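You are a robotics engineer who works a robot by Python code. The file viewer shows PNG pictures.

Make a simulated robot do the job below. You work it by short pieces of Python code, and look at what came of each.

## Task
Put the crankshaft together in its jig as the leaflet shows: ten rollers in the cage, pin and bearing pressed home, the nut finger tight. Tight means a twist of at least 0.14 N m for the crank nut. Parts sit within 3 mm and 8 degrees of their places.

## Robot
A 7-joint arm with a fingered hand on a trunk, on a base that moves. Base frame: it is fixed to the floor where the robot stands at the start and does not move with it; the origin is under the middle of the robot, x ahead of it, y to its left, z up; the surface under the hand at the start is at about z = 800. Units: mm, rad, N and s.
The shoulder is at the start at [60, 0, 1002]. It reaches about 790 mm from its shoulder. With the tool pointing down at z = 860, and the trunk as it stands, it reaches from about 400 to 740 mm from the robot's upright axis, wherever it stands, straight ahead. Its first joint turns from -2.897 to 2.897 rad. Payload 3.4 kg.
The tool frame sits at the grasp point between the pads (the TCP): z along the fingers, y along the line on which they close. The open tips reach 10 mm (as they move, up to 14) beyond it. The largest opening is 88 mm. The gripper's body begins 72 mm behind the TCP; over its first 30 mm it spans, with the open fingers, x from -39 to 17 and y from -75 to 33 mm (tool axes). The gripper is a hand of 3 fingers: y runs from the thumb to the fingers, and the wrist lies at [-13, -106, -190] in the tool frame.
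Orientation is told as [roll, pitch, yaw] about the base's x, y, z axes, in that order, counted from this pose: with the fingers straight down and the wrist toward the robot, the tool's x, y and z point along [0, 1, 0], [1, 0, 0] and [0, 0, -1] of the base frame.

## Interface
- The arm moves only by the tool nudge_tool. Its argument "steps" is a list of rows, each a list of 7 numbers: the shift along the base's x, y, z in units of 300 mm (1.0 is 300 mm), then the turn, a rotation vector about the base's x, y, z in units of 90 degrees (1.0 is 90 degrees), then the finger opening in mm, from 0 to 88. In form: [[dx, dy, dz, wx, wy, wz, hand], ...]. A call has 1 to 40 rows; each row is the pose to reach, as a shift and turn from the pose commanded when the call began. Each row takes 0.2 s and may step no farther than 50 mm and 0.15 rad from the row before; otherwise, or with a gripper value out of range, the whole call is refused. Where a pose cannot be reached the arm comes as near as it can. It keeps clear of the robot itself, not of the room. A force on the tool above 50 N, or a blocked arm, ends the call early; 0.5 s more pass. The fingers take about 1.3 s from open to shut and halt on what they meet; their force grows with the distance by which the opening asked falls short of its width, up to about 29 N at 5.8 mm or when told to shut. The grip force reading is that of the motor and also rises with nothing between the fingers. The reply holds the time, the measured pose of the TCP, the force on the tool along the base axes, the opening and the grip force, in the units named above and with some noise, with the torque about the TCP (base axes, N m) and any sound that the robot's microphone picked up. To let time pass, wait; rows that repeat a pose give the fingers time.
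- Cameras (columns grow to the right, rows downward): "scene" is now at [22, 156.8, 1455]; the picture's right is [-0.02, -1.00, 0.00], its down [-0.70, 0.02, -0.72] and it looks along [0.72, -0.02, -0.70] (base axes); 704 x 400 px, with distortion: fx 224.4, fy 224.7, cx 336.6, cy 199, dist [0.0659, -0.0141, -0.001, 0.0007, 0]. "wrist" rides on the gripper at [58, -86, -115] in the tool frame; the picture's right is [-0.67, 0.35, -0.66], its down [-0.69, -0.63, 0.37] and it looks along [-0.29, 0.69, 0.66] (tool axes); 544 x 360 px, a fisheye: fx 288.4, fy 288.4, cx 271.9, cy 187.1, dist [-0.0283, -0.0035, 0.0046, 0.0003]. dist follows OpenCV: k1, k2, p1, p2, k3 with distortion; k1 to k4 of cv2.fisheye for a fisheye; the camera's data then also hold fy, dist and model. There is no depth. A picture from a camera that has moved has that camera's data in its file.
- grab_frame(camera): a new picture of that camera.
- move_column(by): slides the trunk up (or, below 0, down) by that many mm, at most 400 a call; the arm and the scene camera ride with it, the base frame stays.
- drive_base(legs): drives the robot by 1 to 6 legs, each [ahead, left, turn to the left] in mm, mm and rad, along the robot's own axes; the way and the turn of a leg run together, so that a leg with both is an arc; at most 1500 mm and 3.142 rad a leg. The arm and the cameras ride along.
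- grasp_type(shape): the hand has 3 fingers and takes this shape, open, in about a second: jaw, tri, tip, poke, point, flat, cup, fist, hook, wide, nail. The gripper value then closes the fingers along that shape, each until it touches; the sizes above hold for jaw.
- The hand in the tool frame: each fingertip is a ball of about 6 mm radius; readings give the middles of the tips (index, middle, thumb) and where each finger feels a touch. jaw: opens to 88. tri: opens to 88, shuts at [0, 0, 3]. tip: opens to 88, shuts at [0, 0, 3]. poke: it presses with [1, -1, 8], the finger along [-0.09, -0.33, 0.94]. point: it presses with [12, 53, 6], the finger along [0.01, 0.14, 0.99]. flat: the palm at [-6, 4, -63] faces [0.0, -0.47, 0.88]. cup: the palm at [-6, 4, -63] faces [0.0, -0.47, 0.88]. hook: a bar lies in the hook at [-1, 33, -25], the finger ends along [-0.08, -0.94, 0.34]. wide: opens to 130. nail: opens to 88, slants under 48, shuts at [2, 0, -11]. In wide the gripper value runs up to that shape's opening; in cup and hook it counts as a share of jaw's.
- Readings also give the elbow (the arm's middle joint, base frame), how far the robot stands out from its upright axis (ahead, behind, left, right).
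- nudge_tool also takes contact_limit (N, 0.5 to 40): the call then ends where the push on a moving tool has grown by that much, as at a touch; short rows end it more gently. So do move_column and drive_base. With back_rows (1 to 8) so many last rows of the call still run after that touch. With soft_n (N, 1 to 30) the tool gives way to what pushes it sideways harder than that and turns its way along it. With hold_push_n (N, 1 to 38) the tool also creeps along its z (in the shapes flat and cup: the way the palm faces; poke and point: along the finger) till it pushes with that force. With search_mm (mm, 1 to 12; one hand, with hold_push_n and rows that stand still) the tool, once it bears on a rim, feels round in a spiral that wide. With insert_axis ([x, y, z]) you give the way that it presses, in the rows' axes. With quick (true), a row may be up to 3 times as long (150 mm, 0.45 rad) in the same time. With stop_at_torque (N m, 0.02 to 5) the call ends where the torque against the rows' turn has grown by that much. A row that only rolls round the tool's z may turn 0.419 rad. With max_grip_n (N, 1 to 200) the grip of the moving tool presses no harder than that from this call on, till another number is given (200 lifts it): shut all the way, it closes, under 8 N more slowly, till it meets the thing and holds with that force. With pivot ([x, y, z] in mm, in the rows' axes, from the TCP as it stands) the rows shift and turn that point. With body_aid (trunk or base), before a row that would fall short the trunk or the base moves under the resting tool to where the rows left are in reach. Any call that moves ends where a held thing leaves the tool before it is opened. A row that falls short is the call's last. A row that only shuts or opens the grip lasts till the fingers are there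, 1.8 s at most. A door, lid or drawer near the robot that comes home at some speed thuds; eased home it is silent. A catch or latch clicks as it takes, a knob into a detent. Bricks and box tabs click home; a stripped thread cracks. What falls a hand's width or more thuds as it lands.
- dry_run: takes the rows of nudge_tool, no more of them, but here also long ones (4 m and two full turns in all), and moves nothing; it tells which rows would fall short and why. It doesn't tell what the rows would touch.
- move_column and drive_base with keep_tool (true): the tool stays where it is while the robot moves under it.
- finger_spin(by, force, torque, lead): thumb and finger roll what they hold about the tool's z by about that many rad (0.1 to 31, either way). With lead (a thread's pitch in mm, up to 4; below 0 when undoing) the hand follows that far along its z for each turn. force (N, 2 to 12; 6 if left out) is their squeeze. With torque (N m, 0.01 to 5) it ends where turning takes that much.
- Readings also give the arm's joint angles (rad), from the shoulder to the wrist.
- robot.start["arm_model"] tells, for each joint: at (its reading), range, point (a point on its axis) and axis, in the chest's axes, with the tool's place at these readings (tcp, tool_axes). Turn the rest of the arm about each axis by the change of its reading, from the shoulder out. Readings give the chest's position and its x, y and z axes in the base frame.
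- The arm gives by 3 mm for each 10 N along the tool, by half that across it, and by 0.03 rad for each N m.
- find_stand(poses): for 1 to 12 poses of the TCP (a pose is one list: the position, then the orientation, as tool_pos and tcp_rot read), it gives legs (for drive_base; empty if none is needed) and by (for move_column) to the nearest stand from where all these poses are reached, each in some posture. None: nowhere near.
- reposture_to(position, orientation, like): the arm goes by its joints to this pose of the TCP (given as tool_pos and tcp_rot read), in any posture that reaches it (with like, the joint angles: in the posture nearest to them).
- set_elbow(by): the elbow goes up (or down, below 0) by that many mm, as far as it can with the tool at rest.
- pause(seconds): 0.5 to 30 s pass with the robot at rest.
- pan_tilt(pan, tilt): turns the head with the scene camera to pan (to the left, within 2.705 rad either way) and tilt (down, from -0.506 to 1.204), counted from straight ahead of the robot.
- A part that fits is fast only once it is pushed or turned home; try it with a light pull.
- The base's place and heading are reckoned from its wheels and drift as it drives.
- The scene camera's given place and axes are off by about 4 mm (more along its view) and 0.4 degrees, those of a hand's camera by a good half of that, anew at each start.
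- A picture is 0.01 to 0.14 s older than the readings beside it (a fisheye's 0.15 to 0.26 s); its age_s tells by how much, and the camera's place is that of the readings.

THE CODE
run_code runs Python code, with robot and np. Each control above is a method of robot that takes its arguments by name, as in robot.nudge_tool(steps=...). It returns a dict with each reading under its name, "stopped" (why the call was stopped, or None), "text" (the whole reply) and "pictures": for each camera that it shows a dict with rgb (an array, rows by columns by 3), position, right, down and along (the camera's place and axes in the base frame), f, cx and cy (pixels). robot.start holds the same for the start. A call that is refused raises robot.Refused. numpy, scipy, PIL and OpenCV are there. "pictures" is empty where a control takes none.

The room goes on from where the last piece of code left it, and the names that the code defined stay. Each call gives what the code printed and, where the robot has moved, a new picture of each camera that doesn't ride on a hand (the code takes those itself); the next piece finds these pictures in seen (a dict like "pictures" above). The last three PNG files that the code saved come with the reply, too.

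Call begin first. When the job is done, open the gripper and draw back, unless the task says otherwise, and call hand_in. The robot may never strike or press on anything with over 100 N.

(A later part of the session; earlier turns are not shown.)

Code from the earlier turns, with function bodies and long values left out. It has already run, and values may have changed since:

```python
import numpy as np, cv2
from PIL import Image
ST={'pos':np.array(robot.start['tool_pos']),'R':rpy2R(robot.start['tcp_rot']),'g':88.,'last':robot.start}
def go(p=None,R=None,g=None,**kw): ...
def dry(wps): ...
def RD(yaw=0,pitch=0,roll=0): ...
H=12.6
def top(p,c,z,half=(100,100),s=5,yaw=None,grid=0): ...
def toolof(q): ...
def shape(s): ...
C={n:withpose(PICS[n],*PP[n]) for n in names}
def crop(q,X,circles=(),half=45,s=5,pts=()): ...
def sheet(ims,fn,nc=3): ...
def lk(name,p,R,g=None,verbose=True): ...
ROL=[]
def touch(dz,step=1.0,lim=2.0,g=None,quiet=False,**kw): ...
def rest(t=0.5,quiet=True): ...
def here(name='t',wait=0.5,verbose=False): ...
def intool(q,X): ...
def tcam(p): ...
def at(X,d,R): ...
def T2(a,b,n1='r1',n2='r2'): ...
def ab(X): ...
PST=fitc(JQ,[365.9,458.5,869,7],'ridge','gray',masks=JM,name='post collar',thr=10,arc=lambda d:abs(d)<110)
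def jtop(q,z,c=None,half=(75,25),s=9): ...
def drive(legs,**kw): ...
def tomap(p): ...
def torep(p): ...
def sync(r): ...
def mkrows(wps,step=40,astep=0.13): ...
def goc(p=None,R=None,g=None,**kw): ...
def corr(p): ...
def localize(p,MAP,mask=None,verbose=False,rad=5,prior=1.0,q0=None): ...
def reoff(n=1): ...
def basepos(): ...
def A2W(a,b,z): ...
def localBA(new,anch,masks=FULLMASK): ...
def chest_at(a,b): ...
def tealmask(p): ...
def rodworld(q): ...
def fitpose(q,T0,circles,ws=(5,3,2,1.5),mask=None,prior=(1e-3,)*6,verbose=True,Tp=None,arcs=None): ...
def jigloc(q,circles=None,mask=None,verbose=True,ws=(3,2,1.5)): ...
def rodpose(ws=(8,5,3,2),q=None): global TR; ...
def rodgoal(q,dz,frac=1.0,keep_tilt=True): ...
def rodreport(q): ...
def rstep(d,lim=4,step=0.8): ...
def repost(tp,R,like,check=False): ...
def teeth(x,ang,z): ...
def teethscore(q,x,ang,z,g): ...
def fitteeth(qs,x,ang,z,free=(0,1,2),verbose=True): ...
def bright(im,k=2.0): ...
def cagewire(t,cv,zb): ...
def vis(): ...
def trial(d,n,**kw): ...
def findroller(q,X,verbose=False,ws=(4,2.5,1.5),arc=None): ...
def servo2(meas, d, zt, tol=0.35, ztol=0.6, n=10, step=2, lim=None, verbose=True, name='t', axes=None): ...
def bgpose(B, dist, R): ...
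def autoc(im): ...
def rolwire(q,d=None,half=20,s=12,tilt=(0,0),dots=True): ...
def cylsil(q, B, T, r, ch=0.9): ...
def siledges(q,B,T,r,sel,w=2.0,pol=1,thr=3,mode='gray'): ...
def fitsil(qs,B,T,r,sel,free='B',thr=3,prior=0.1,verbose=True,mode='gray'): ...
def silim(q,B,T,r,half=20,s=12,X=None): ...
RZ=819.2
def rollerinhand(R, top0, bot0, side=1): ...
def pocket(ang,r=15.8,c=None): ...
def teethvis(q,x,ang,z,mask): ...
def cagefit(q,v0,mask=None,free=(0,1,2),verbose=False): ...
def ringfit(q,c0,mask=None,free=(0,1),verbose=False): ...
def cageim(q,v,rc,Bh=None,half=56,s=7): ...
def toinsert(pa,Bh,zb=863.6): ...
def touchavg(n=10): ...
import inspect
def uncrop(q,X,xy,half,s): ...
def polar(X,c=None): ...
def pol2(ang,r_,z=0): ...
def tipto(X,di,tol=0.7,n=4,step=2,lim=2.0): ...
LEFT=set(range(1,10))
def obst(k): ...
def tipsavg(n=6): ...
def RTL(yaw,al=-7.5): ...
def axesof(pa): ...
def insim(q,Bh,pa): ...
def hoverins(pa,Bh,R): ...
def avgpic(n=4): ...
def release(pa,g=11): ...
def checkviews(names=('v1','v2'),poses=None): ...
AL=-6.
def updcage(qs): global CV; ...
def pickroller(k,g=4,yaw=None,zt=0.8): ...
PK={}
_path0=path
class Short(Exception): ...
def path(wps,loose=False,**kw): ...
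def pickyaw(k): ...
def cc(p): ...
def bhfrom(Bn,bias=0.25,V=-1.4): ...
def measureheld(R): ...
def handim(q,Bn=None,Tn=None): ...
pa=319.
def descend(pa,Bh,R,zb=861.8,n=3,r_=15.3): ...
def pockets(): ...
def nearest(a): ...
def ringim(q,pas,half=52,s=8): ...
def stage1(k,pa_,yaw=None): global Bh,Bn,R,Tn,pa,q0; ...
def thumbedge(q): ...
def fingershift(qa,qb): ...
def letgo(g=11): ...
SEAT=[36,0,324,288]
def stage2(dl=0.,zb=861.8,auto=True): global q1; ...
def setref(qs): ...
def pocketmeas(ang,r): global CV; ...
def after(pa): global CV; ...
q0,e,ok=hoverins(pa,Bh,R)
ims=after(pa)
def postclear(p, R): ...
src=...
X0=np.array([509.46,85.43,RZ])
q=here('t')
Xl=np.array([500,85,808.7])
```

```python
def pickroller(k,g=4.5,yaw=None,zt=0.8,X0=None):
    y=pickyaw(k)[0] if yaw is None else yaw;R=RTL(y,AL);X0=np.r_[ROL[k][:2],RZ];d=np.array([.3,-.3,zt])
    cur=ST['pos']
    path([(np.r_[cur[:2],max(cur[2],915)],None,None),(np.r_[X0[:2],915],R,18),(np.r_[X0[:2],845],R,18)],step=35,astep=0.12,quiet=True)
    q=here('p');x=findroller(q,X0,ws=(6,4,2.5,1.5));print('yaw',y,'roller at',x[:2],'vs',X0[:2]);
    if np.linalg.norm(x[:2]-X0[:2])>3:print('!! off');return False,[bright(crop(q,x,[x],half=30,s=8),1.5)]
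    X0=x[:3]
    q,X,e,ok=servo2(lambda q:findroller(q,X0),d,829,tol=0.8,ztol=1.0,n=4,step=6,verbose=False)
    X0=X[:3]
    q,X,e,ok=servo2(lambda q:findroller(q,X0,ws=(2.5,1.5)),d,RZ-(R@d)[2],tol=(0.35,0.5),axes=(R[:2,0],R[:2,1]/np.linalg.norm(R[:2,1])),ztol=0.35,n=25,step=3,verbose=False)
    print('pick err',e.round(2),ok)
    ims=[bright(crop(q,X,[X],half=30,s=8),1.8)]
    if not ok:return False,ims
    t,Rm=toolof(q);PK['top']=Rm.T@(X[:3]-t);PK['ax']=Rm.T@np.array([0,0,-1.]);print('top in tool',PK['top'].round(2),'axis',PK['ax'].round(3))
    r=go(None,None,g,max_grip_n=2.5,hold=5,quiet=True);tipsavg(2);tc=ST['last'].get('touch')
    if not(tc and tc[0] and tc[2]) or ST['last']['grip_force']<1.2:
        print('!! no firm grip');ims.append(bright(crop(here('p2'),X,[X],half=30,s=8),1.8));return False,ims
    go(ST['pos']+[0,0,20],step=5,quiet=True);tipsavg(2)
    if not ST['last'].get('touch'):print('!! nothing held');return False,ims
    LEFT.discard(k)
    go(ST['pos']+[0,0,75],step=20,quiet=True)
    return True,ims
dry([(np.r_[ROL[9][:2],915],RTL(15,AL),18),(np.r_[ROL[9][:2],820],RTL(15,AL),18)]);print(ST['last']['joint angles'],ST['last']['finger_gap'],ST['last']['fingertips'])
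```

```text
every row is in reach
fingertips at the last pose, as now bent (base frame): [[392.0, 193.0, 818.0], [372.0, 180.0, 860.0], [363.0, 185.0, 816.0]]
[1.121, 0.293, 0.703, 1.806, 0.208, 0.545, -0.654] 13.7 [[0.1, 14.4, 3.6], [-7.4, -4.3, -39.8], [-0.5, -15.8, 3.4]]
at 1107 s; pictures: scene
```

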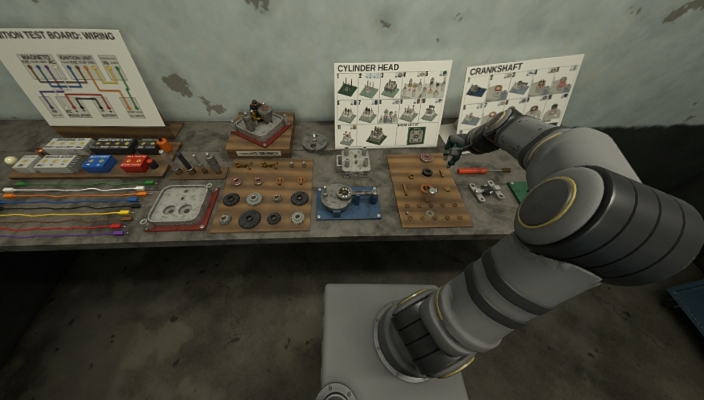

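```python
shape('tip')
for g in(40,18,10,4.5,18):
    go(None,None,g,quiet=True,hold=4);r=rest(0.5);print(g,r['finger_gap'],r['grip_force'],r['fingertips'])
```

```text
40 39.8 0.0 [[0.4, 25.5, 3.8], [-7.6, -3.6, -39.8], [0.1, -26.8, 2.8]]
18 16.0 0.1 [[0.3, 14.9, 4.2], [-6.9, -3.0, -39.5], [0.2, -16.1, 3.4]]
10 9.9 0.1 [[0.4, 10.6, 4.2], [-8.3, -3.2, -40.1], [-0.2, -12.3, 2.5]]
4.5 4.9 0.1 [[1.0, 9.3, 3.5], [-8.1, -2.5, -38.8], [0.2, -8.2, 2.2]]
18 17.5 0.0 [[0.6, 15.2, 3.9], [-8.1, -2.5, -38.8], [-0.4, -15.3, 1.6]]
at 1119 s; pictures: scene
```

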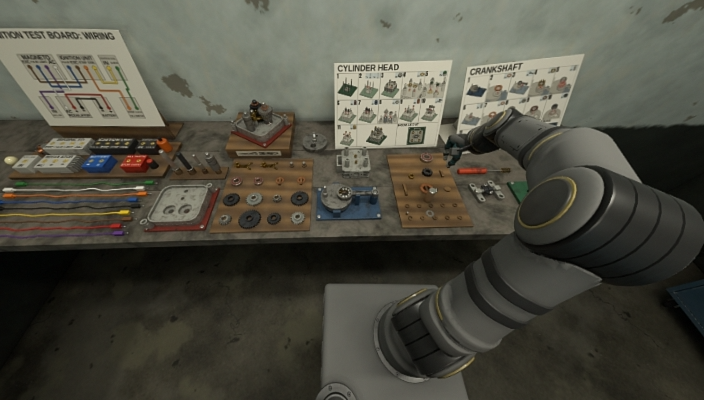

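```python
ok=stage1(9,103,yaw=nearest(103)+34-180,al=-3.5);print(ok)
if ok:print(fingershift(C['h'],q0))
```

```text
pocket 101.88483027107472 yaw -44.11516972892528
yaw 15 roller at [379.622 184.996] vs [378.761 185.5  ]
!! short 8.05133199027062 [] [] [0.892, 0.22, 0.501, 2.499, 2.354, 0.305, -2.791]
Traceback (most recent call last):
  File "code146", line 10, in pickroller
    q,X,e,ok=servo2(lambda q:findroller(q,X0,ws=(2.5,1.5)),d,RZ-(R@d)[2],tol=(0.35,0.5),axes=(R[:2,0],R[:2,1]/np.linalg.norm(R[:2,1])),ztol=0.35,n=25,step=3,verbose=False)
             ~~~~~~^^^^^^^^^^^^^^^^^^^^^^^^^^^^^^^^^^^^^^^^^^^^^^^^^^^^^^^^^^^^^^^^^^^^^^^^^^^^^^^^^^^^^^^^^^^^^^^^^^^^^^^^^^^^^^^^^^^^^^^^^^^^^^^^^^^^^^^^^^^^^^^^^^^^^^^^
  File "code95", line 20, in servo2
    p0=ST['pos'].copy();r=go(tgt,step=step,quiet=True,**kw)
                          ~~^^^^^^^^^^^^^^^^^^^^^^^^^^^^^^^
  File "code3", line 32, in go
    def go(p=None,R=None,g=None,**kw): return path([(p,R,g)],**kw)
                                              ~~~~^^^^^^^^^^^^^^^^
  File "code124", line 8, in path
    print('!! short',dv,sh,[r[k] for k in sh],r['joint angles']);sync(r);raise Short()
                                                                         ^^^^^^^^^^^^^
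Short
at 1133 s; pictures: scene
```

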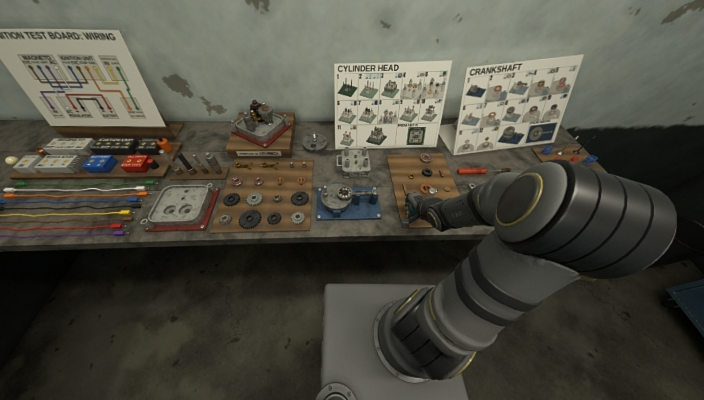

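```python
q=here('t');X0=np.array([379.6,185.0,RZ]);print(toolof(q)[0],ST['pos'],intool(q,X0),ST['last']['text'])
sheet([bright(crop(q,X0,[[*X0,3.3]],half=60,s=6),1.8)],'a.png',nc=1)
```

```text
[379.479 185.266 821.816] [379.59  185.609 821.6  ] [-0.285 -0.192  2.61 ] clock: 1133.5
tool_pos: [379.9, 187.8, 821.6]
tcp_rot: [-0.002, -0.092, 0.261]
ft_force: [-1.7, -0.4, 17.6]
mean force: [-1.85, 0.08, 17.69]
ft_torque: [-0.07, 0.24, 0.02]
finger_gap: 16.6
grip_force: 0.0
shape: tip
fingertips: [[0.6, 15.2, 3.9], [-8.1, -2.5, -38.8], [-0.3, -15.8, 2.3]]
touch: [-, -, [-0.1, -17.4, 10.0]]
joint angles: [0.892, 0.22, 0.501, 2.498, 2.354, 0.305, -2.791]
elbow: [95.5, 148.2, 1265.2]
trunk travel left (down, up): [-488.0, 102.0]
robot x, y, heading: [-38.5, 177.5, 0.212]
stands out: [445.0, 270.0, 279.0, 271.0]
chest position: [-40.2, 176.6, 1016.0]
chest axes: [[0.9778, 0.2094, 0.0017], [-0.2094, 0.9778, -0.0005], [-0.0018, 0.0002, 1.0]]
head pan, tilt: [0.0, 0.949]
at 1133 s; pictures: scene, a.png
```

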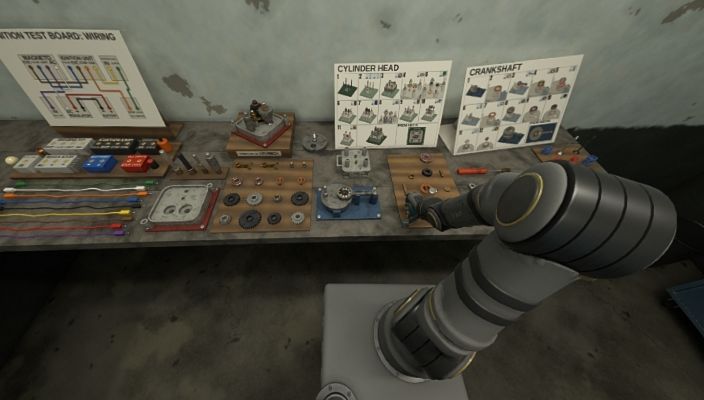

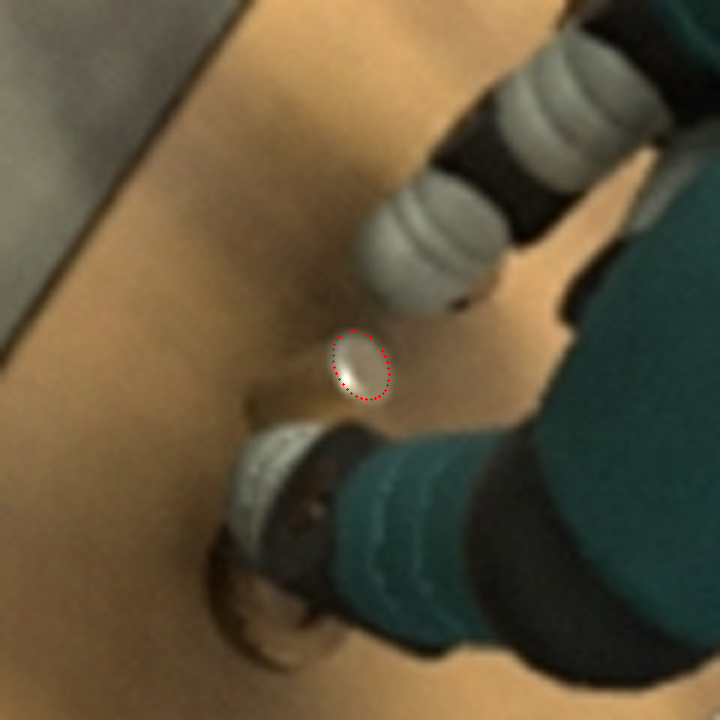

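```python
r=_path0([(ST['pos']+[0,0,30],None,None)],step=5,quiet=True);r=rest(0.5);print(r['tool_pos'],r['mean force']);sync(r)
go(ST['pos']+[0,0,45],quiet=True,step=15)
lk('w4',[410,175,905],RD(H));lk('w5',[400,150,900],RD(-25))
im1=top(C['w4'],X0[:2],810,half=(50,50),s=8,yaw=0,grid=10);im2=top(C['w5'],X0[:2],810,half=(50,50),s=8,yaw=0,grid=10)
sheet([bright(np.array(im1),1.6),bright(np.array(im2),1.6)],'a.png',nc=2); print(ST['last']['joint angles'])
```

```text
[379.4, 188.1, 843.6] [-0.02, -0.49, -0.07]
loc 493 [-1.404  0.304  0.492 -0.415  0.828  0.779] 0.16
loc 177 [-0.719 -0.093 -0.533  0.143  1.176  0.514] 0.23
[1.539, -0.098, 1.286, 2.34, -0.599, 0.276, 0.949]
at 1140 s; pictures: scene, a.png
```

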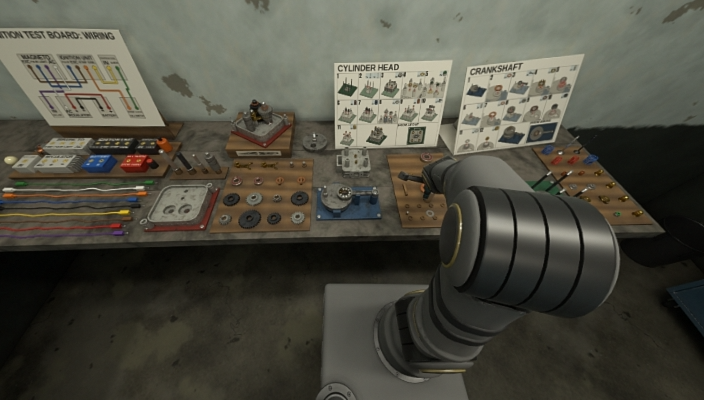

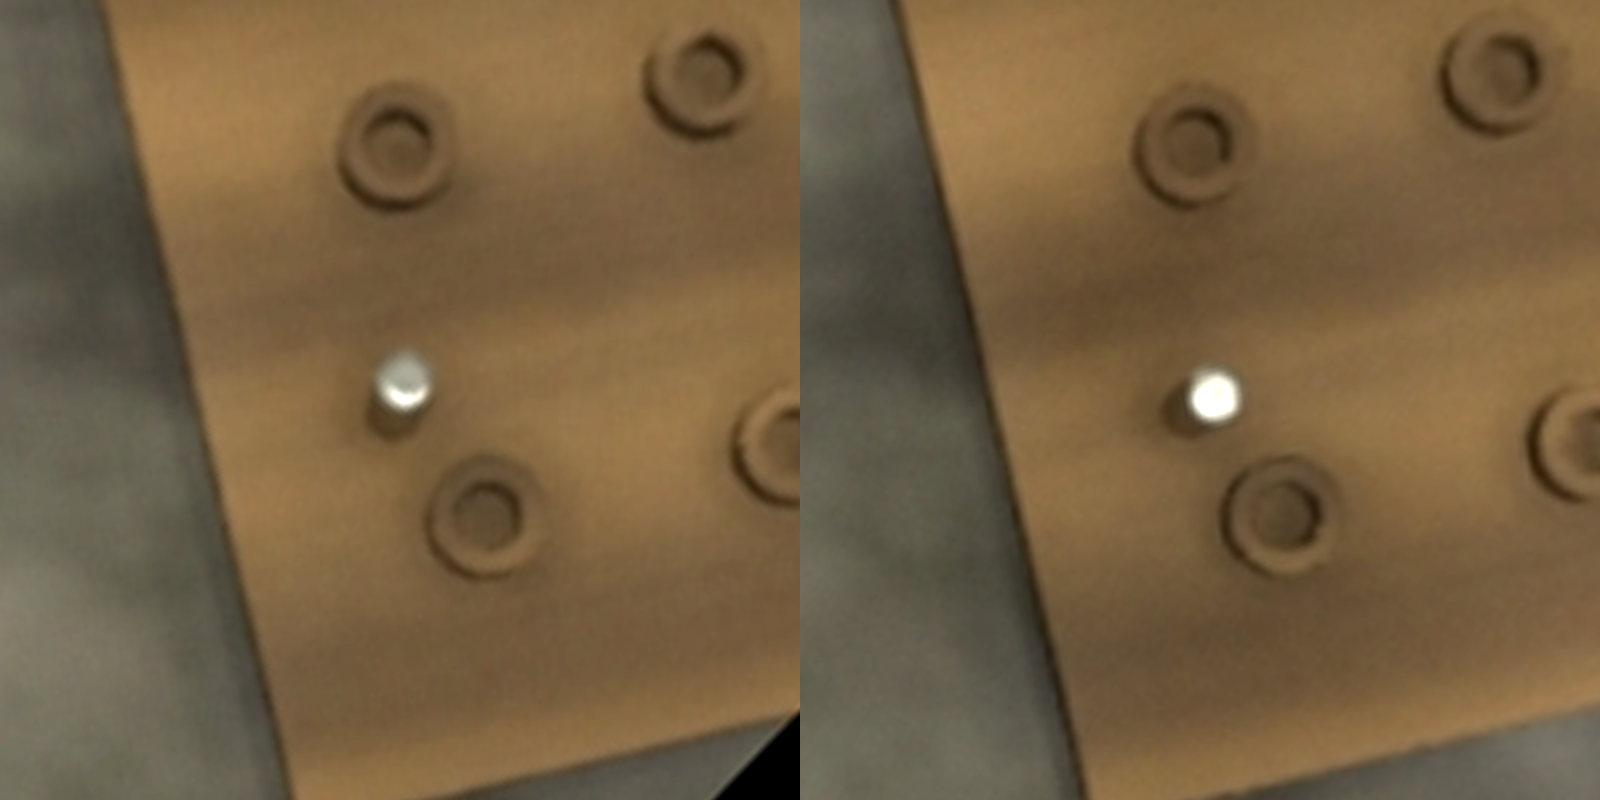

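```python
ROL[9]=np.array([379.6,185.0,RZ]) if not isinstance(ROL,tuple) else None
_pickyaw0=pickyaw
FORCEYAW={9:-45}
def pickyaw(k):return (FORCEYAW[k],) if k in FORCEYAW else _pickyaw0(k)
src=inspect.getsource(pickroller).replace("n=25,step=3,verbose=False","n=25,step=3,verbose=False,lim=3.0");exec(src)
ok=stage1(9,103,yaw=nearest(103)+34-180,al=-3.5);print(ok)
if ok:print(fingershift(C['h'],q0))
```

```text
pocket 101.88483027107472 yaw -44.11516972892528
yaw -45 roller at [378.844 185.365] vs [379.6 185. ]
pick err [-0.01  0.28  0.05] True
top in tool [ 0.49 -0.5   0.73] axis [ 0.001 -0.108  0.994]
tips [[0.4, 6.6, 3.0], [-0.1, -9.4, 1.6]] touch [[0.8, 2.0, 2.7], [1.0, -5.2, 1.9]] gap 6.1 grip 2.8
tips [[0.4, 6.6, 3.0], [-0.1, -9.4, 1.6]] touch [[1.0, 2.5, 3.2], [1.0, -5.0, 2.0]] gap 6.1 grip 2.4
sil B [  1.146   2.358 -14.65 ] T [ 0.345  0.732 -0.732] r 3.5 n 18 rms 0.15
lateral bottom exp -0.77 meas -0.34 top exp 0.07 meas -0.18 n 18
tips [[0.5, 5.9, 4.3], [0.4, -10.0, 2.5]] touch [[2.2, 2.3, 4.1], [1.5, -4.8, 3.2]] gap 1.3 grip 1.1
V -2.65 Bh [ 1.41 -2.25 14.65]
post clearance on the way 18.4 at depth 9.9
  err [-0.21  0.85 -7.76];  err [ 0.17  0.26 -0.38]; ok
  err [-0.02  0.72 -4.47];  err [-0.77  0.68  0.04];  err [-0.19 -0.18  0.49]; ok
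tang,rad,z err 0.21782888781426787 -0.13467697228231654 0.49263537144156544 cage [381.733 398.133  11.885 863.7  ] 0.9602161986448876
tips [[1.3, 7.1, 3.6], [0.4, -10.0, 2.5]] touch [[2.7, 2.1, 3.9], [0.5, -5.1, 3.0]] gap 2.3 grip 0.7
True
[[0.96, 0.25, -0.5], [0.97, -1.5, 1.5]]
at 1176 s; pictures: scene, a.png
```

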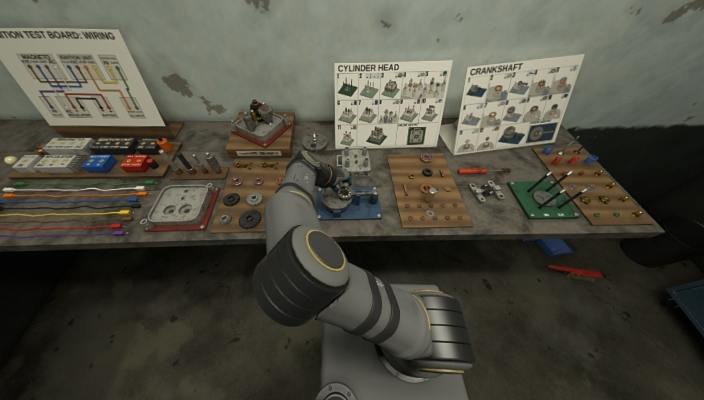

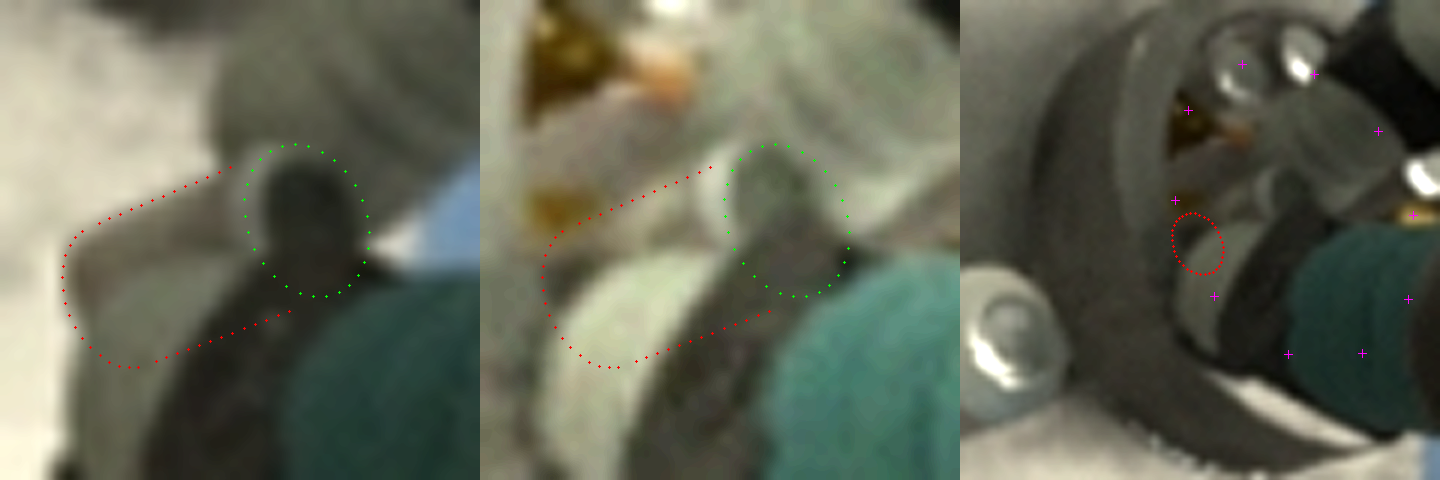

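```python
held,ok=stage2(0.15)
```

```text
err [-0.32 -0.34 -3.08];stopped=stopped in row 3: the force on the tool changed by as much as was asked; the commanded pose now lies on the row's line, as far along as the tool got | clock=1178.2 | tool_pos=[375.9, 414.2, 877.6] | tcp_rot=[-0.005, -0.061, -0.766] | ft_force=[-1.1, 0.3, 1.4] | ft_torque=[0.03, 0.01, 0.0] | finger_gap=6.5 | grip_force=0.5 {"joints allow a turn about the tool's z of": [2.094, -1.222], 'stopped in row 3': "the force on the tool changed by as much as was asked; the commanded pose now lies on the row's line, as far along as the tool got"}
 stopped [ 0.436 -0.13  -1.715]
tang,rad,z err [-0.4  -0.22 -1.71] cage [381.624 398.167  11.885 863.7  ] 1.0 None [0.12, 0.42, 0.15]
held False ok False [[0.98, 1.25, -3.0], [0.98, 2.0, -2.5]]
at 1179 s; pictures: scene, a.png
```

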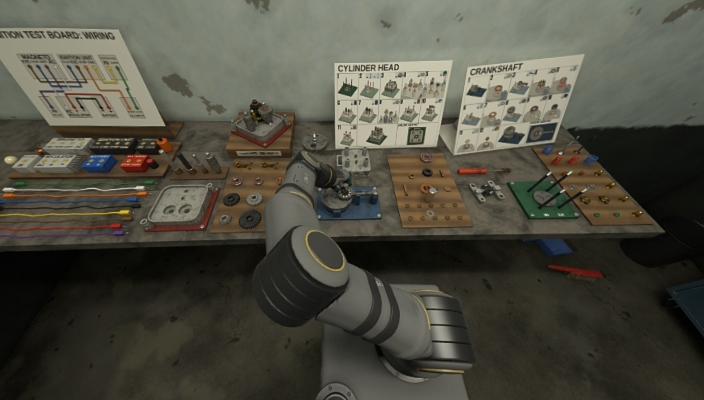

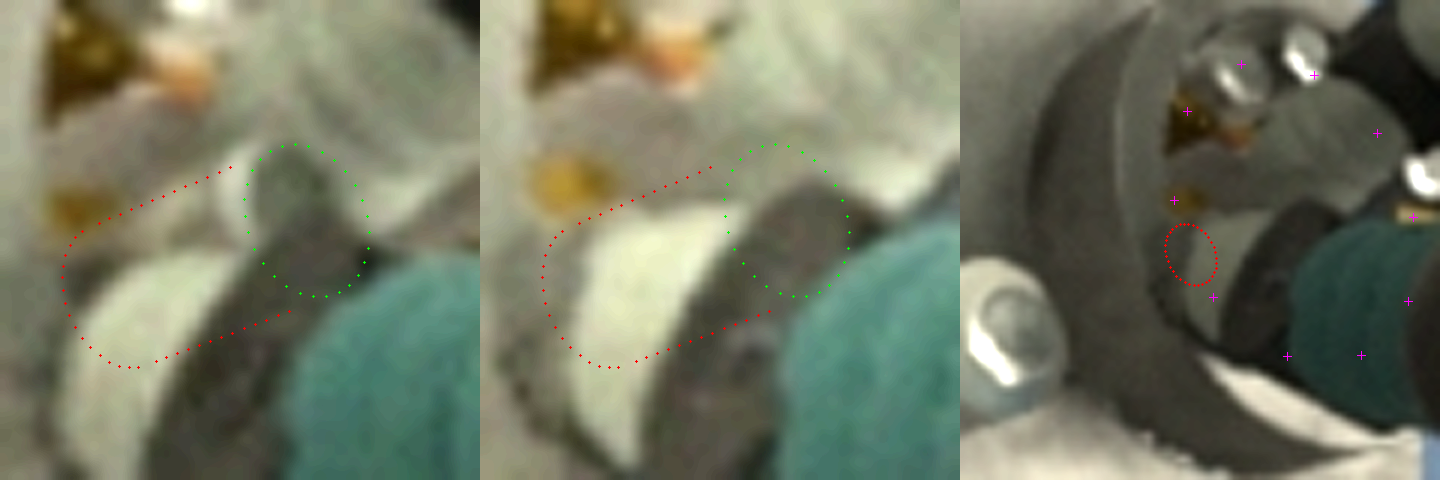

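```python
ims=after(pa);SEAT.append(102);sheet(ims,'b.png',nc=2)
```

```text
loc 564 [-0.983 -0.132  0.428  0.079 -0.681 -0.181] 0.14
loc 134 [-0.932 -1.852  1.321  0.669  0.023  0.579] 0.24
[(array([381.75, 397.18,  11.37, 863.7 ]), np.float64(3.7)), (array([381.69, 397.52,  11.47, 863.7 ]), np.float64(4.9))]
ring [381.66 397.74 867.3 ] cage [381.72 397.37  11.42 863.7 ]
at 1186 s; pictures: scene, b.png
```

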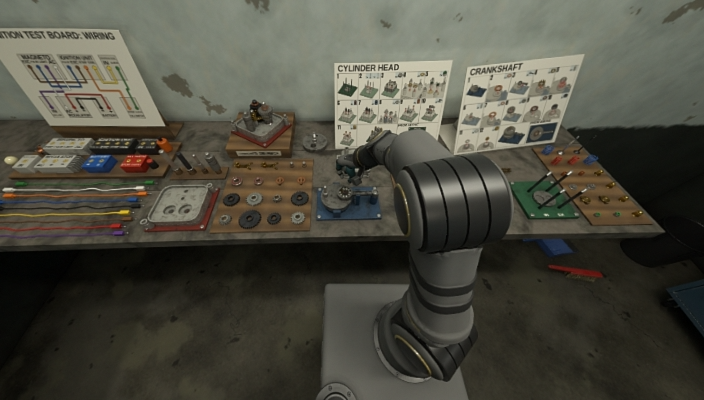

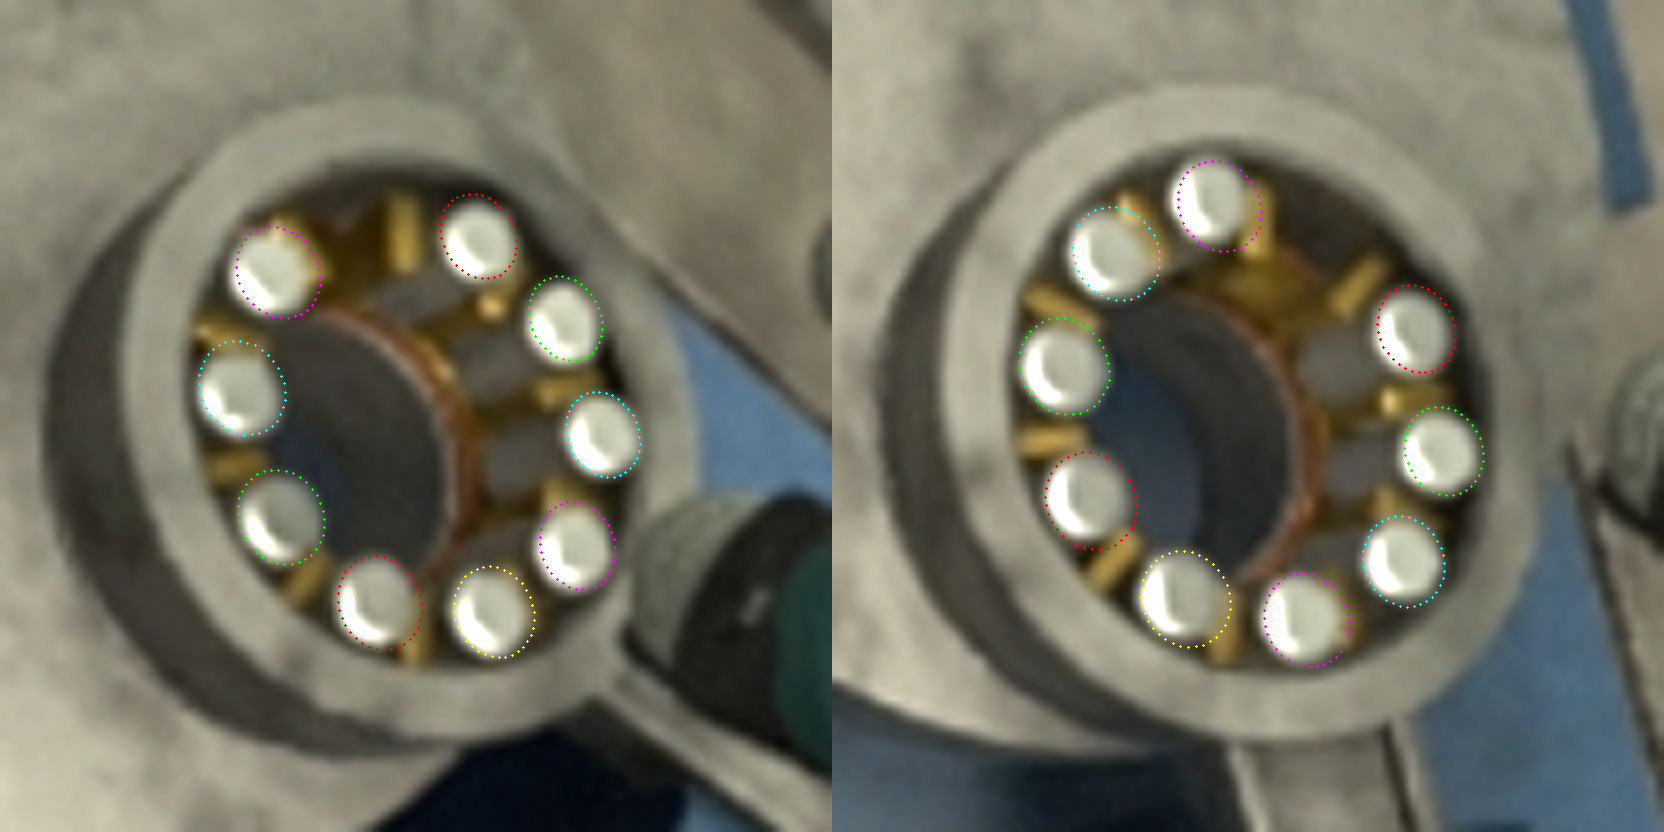

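```python
go(ST['pos']+[0,0,20],quiet=True)
path([(np.array([530,90,930]),RD(H),None)],quiet=True,step=35)
lk('w1',[545,70,915],RD(H));lk('w2',[540,35,900],RD(-25))
def topg(q,c,z,half=60,s=7,k=1.6):
    im=bright(np.array(top(q,c,z,half=(half,half),s=s,yaw=0)),k).copy()
    for x in range(int(np.ceil((c[0]-half)/20)*20),int(c[0]+half),20):
        v=int((c[0]+half-x)*s);cv2.line(im,(0,v),(12,v),(255,255,0),1);cv2.putText(im,str(x),(14,v+4),0,0.45,(255,255,0),1)
    for y in range(int(np.ceil((c[1]-half)/20)*20),int(c[1]+half),20):
        u=int((c[1]+half-y)*s);cv2.line(im,(u,0),(u,12),(255,255,0),1);cv2.putText(im,str(y),(u-12,26),0,0.45,(255,255,0),1)
    return im
sheet([topg(C[k],[510,85],808.7) for k in('w1','w2')],'a.png',nc=2)
```

```text
loc 472 [ 0.496  0.208  0.691  0.12  -0.228  0.203] 0.16
loc 138 [0.106 2.045 0.155 0.876 1.554 0.084] 0.24
at 1192 s; pictures: scene, a.png
```

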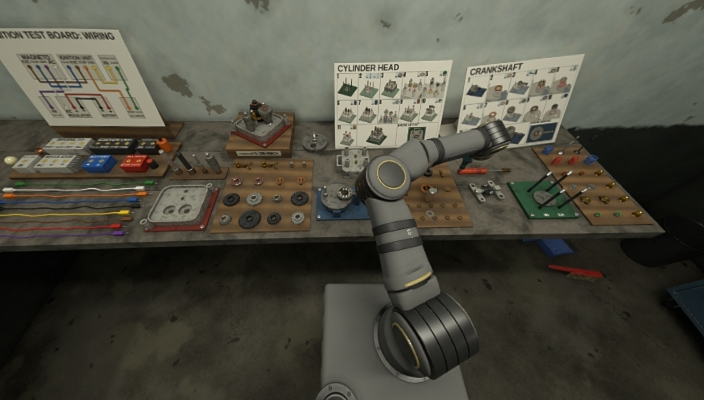

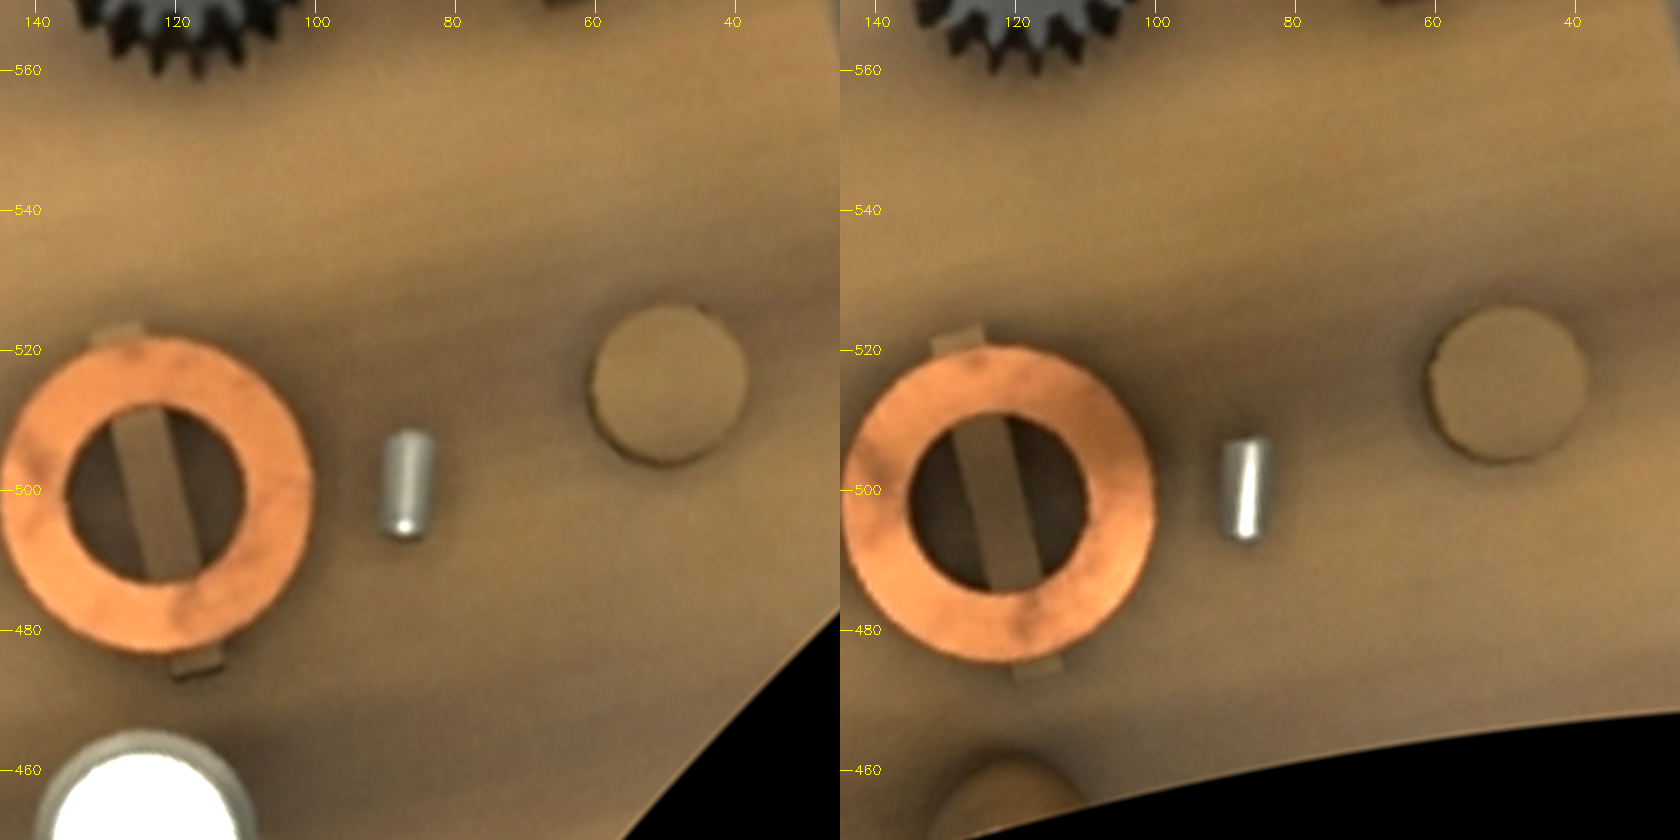

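```python
from scipy import ndimage as ndi
def findlying(q,X,z=808.7,half=14,s=8):
    im=np.array(top(q,X[:2],z,half=(half,half),s=s,yaw=0)).astype(float);g=(im[...,2]+4)/(im[...,0]+4)
    bg=np.median(g);m=g>(bg+0.95)/2;lab,n=ndi.label(m)
    c=np.array([half*s,half*s]);best=None
    for i in range(1,n+1):
        P=np.argwhere(lab==i)
        if len(P)<40*s*s:continue
        d=np.linalg.norm(P.mean(0)-c)
        if best is None or d<best[0]:best=(d,P)
    P=best[1];W=np.c_[X[0]+half-(P[:,0]+.5)/s,X[1]+half-(P[:,1]+.5)/s];mu=W.mean(0);w,v=np.linalg.eigh(np.cov(W.T));ang=np.degrees(np.arctan2(v[1,1],v[0,1]))
    return np.r_[mu,z],(ang+90)%180-90,np.sqrt(12*w[::-1]).round(1)
for k in('w1','w2'):print(findlying(C[k],[500,87]))
XL=np.array([500.2,86.9,808.7])
shape('nail');R=RD(17)
path([(np.r_[XL[:2],900],R,26),(np.r_[XL[:2],835],R,26)],step=20,quiet=True);r=rest(0.5);print(r['fingertips'],r['finger_gap'],r['joint angles'])
q=here('t');print(findlying(q,XL),intool(q,[449.4,119.7,863.6]))
Image.fromarray(cv2.resize(bright(q['rgb'],1.6),None,fx=2.5,fy=2.5,interpolation=cv2.INTER_CUBIC)).save('b.png')
```

```text
(array([500.986,  86.816, 808.7  ]), np.float64(-4.607591436482721), array([13.8,  5.9]))
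(array([500.135,  86.84 , 808.7  ]), np.float64(-4.754013643978169), array([13.7,  5.4]))
[[0.6, 19.1, -10.6], [-8.4, -3.2, -39.1], [1.1, -20.9, -12.2]] 26.5 [2.782, -1.077, 1.883, 1.801, 1.829, 1.147, -1.649]
(array([502.339,  86.453, 808.7  ]), np.float64(-6.283926398730387), array([13.8,  6.5])) [ 45.933 -40.674 -26.097]
at 1197 s; pictures: scene, b.png
```

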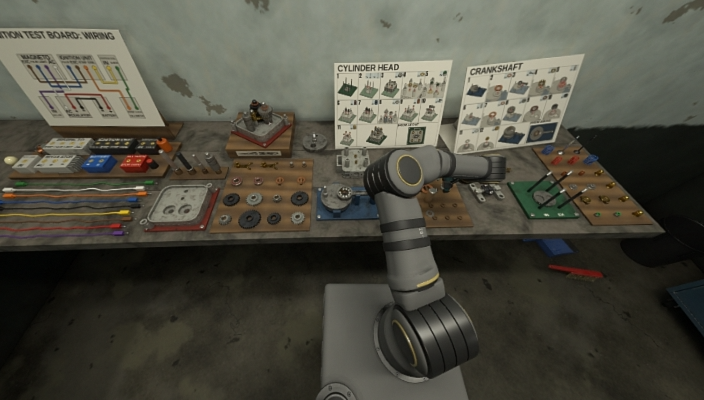

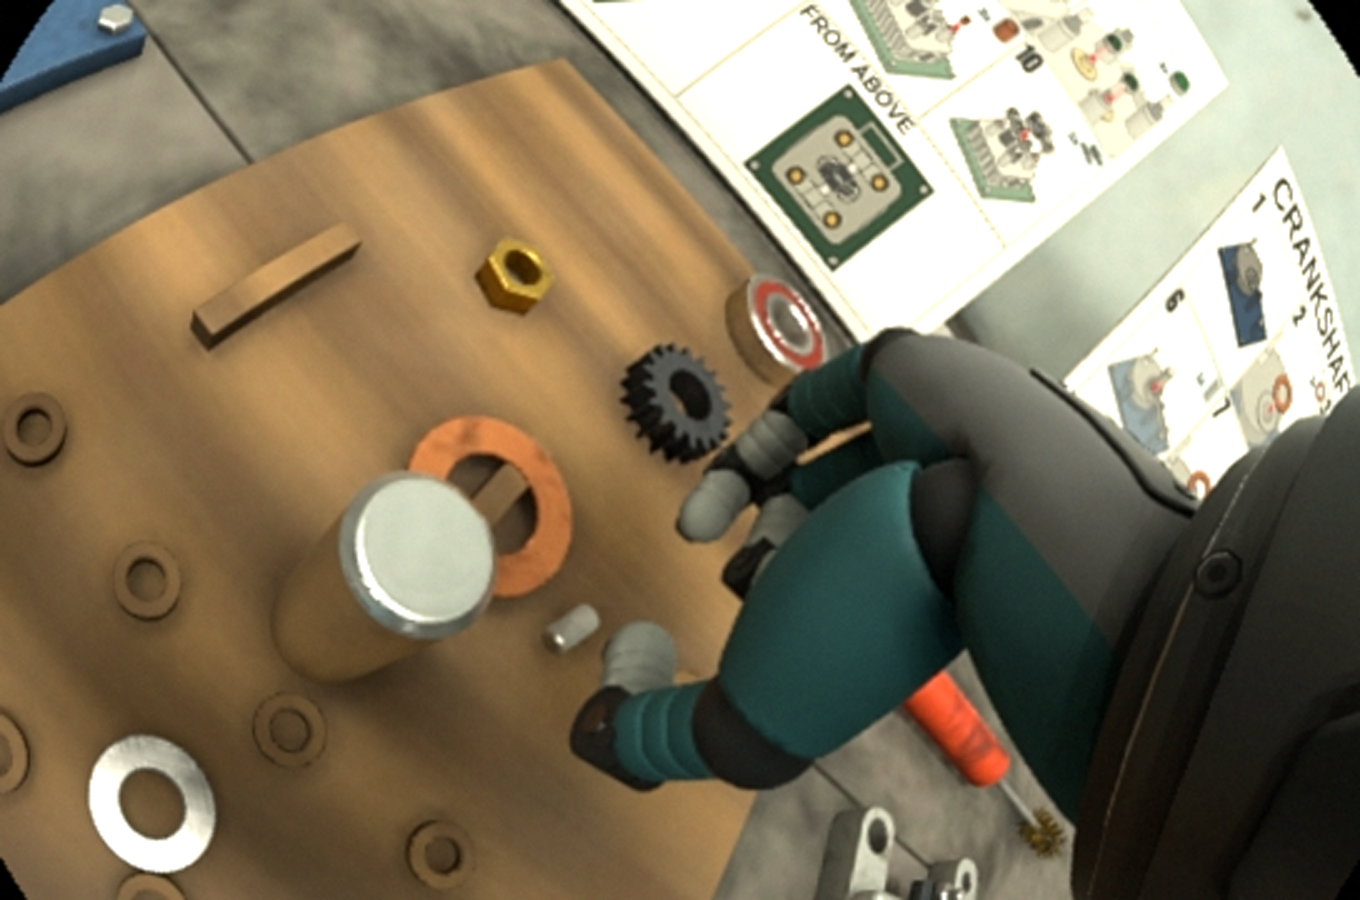

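```python
go([500,90,1010],RD(10),quiet=True,step=35)
print(ST['last']['joint angles'])
for like in([0.09,0.5,-0.35,1.7,0.85,0.7,-1.07],[0.9,0.4,0.3,1.8,0.4,0.6,-0.8],[-0.3,0.4,-0.5,1.8,0.6,0.8,-1.0]):
    repost([500,90,1010],RD(10),like,check=True)
print(robot.start['arm_model'])
```

```text
[2.635, -0.873, 1.524, 1.634, 1.468, 1.295, -1.197]
q1 [ 0.098  0.252 -0.51   1.649  0.629  0.781 -0.869] 0.02 zmin 1009.9939303091782 a max 513.9881711224631
not moved
q1 [ 0.82   0.235  0.326  1.649  0.328  0.713 -0.677] 0.01 zmin 1009.995814366116 a max 511.1178620874808
not moved
q1 [-0.054  0.28  -0.694  1.649  0.706  0.807 -0.914] 0.01 zmin 1009.9981933506149 a max 514.5038330804036
not moved
{'at': [-0.08622, -0.1768, -0.06597, 1.77203, -0.02827, 0.90024, 0.02758], 'range': [[-2.86234, 2.86234], [-1.46608, 2.05949], [-2.56563, 2.56563], [0.03491, 2.56563], [-2.86234, 2.86234], [-2.00713, 2.00713], [-3.00197, 3.00197]], 'point': [[60.4, -0.5, -153.2], [60.5, -0.5, 0.3], [46.9, -1.8, 77.2], [48.8, -4.0, 262.7], [149.0, -2.2, 294.4], [360.1, 2.3, 289.0], [402.2, 2.4, 233.1]], 'axis': [[-0.0005, 0.0005, -1.0], [-0.0861, 0.9963, 0.0006], [-0.1747, -0.0157, 0.9845], [-0.0213, 0.9997, 0.0121], [0.9994, 0.0216, -0.0254], [-0.022, 0.9996, -0.0161], [0.6014, 0.0004, -0.7989]], 'slides': [False, False, False, False, False, False, False], 'tcp': [465.9, 15.1, 99.2], 'tool_axes': [[0.0, 1.0, 0.0005], [1.0, 0.0, -0.0005], [-0.0005, 0.0005, -1.0]]}
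at 1199 s; pictures: scene
```

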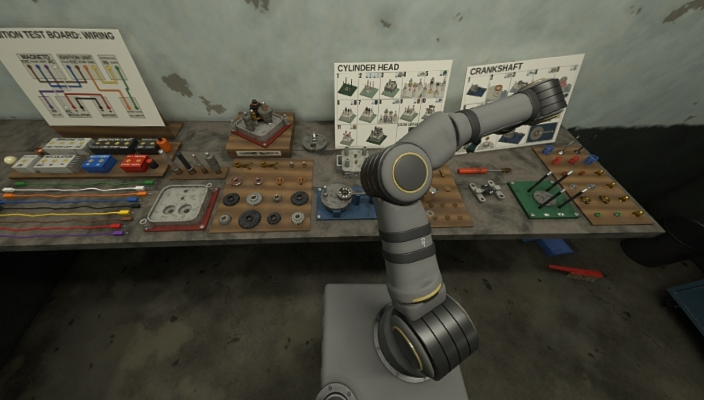

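```python
repost([500,90,1010],RD(10),[0.5,0.24,-0.05,1.65,0.45,0.73,-0.75])
R=RD(10);dN=np.array([1.0,-0.6,-7.2])
path([(np.r_[XL[:2],900],R,26),(np.r_[XL[:2],830],R,26)],step=25,quiet=True)
q=here('t');print(findlying(q,XL))
q,X,e,ok=servo2(lambda q:XL,dN,812,tol=0.7,ztol=1,n=5,step=5,lim=3.)
im0=bright(crop(q,XL,half=50,s=6,pts=[XL]),1.8);print(intool(q,[449.4,119.7,863.6]))
r=touch(13,step=1.5,lim=2.5)
q=here('t');print(toolof(q)[0],intool(q,XL),ST['last'].get('touch'),ST['last']['mean force'])
sheet([im0,bright(crop(q,XL,half=50,s=6,pts=[XL]),1.8)],'a.png',nc=2)
```

```text
q1 [ 0.5    0.225 -0.042  1.649  0.462  0.738 -0.765] 0.0 zmin 1010.0000556001796 a max 512.4978421689034
stopped=None | clock=1202.5 | tool_pos=[500.3, 94.0, 1010.5] | tcp_rot=[0.0, 0.003, 0.175] | ft_force=[-0.5, -0.1, 0.5] | ft_torque=[-0.03, 0.04, 0.0] | finger_gap=26.5 | grip_force=0.1 
[0.571, 0.232, 0.038, 1.644, 0.431, 0.735, -0.742]
(array([502.834,  86.392, 808.7  ]), np.float64(-7.161001135103618), array([13.3,  6.4]))
  err [  0.23   0.78 -17.57];  err [ 0.54 -1.49  0.46];  err [ 0.36  0.6  -0.51]; ok
[ 42.887 -44.171 -51.162]
stopped=stopped in row 9: the force on the tool changed by as much as was asked; the commanded pose now lies on the row's line, as far along as the tool got | clock=1211.4 | tool_pos=[502.7, 88.3, 802.0] | tcp_rot=[0.004, -0.006, 0.179] | ft_force=[-0.6, 0.5, 1.7] | ft_torque=[-0.02, -0.03, 0.01] | finger_gap=25.9 | grip_force=0.1 {'touch': [[3.8, 15.9, -4.0], None, None], "joints allow a turn about the tool's z of": [0.524, -1.745], 'stopped in row 9': "the force on the tool changed by as much as was asked; the commanded pose now lies on the row's line, as far along as the tool got"}
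stopped=stopped in row 9: the force on the tool changed by as much as was asked; the commanded pose now lies on the row's line, as far along as the tool got | clock=1211.4 | tool_pos=[502.7, 88.3, 802.0] | tcp_rot=[0.004, -0.006, 0.179] | ft_force=[-0.6, 0.5, 1.7] | ft_torque=[-0.02, -0.03, 0.01] | finger_gap=25.9 | grip_force=0.1 {'touch': [[3.8, 15.9, -4.0], None, None], "joints allow a turn about the tool's z of": [0.524, -1.745], 'stopped in row 9': "the force on the tool changed by as much as was asked; the commanded pose now lies on the row's line, as far along as the tool got"}
[502.063  86.868 801.629] [ 0.387 -1.782 -7.081] [[4.3, 16.6, -4.4], None, None] [-0.24, 0.75, 2.11]
at 1212 s; pictures: scene, a.png
```

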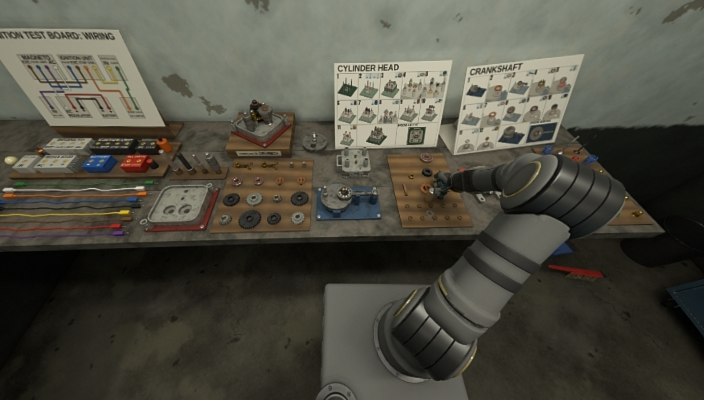

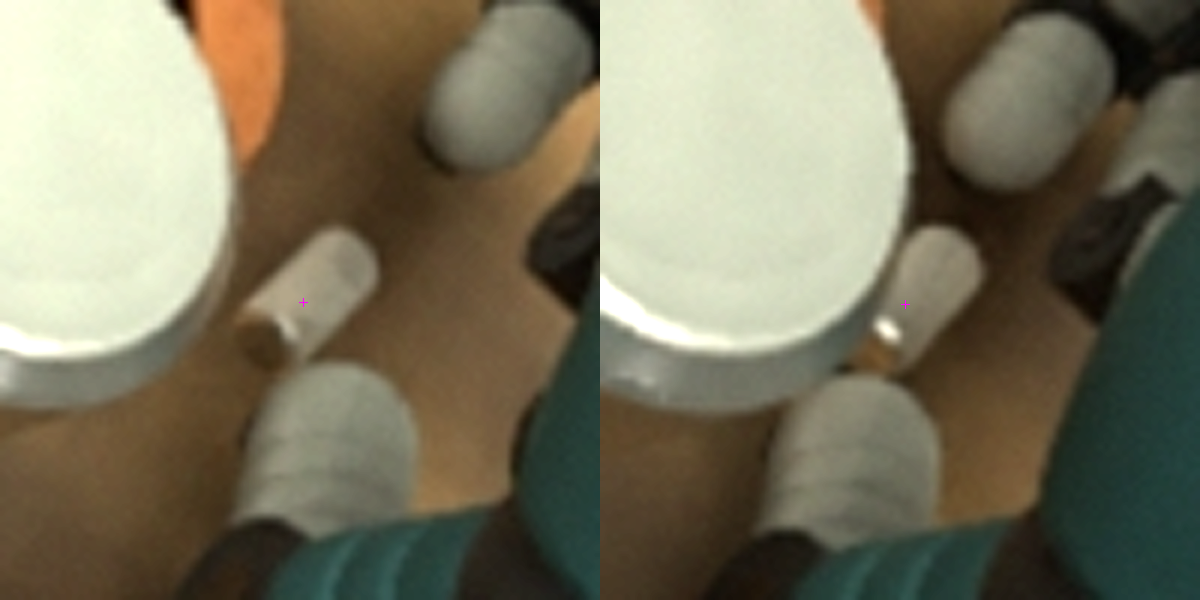

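```python
r=go(None,None,9,max_grip_n=4,hold_push_n=2.5,hold=6);tipsavg(2)
q=here('t');im0=bright(crop(q,XL,half=50,s=6,pts=[XL]),1.8)
go(ST['pos']+[0,0,4],step=2,quiet=True);tipsavg(2)
q=here('t');print(toolof(q)[0])
sheet([im0,bright(crop(q,XL,half=50,s=6,pts=[XL]),1.8)],'a.png',nc=2)
```

```text
stopped=None | clock=1214.3 | tool_pos=[503.2, 87.7, 800.5] | tcp_rot=[0.003, -0.004, 0.175] | ft_force=[0.7, -0.1, 2.4] | ft_torque=[0.0, -0.02, 0.02] | finger_gap=11.5 | grip_force=3.6 {'mean force': [0.65, -0.03, 2.13], 'touch': [[3.7, 7.5, -9.2], None, [1.4, -9.0, -10.9]], "joints allow a turn about the tool's z of": [0.524, -1.745]}
tips [[3.4, 9.8, -10.9], [1.9, -13.6, -12.0]] touch [[4.0, 6.4, -8.9], [1.1, -9.2, -11.3]] gap 11.5 grip 4.1
tips [[3.4, 9.8, -10.9], [1.8, -12.8, -11.0]] touch [[0.7, 5.8, -7.6], [0.8, -8.1, -9.7]] gap 10.1 grip 3.5
[501.564  86.79  803.3  ]
at 1218 s; pictures: scene, a.png
```

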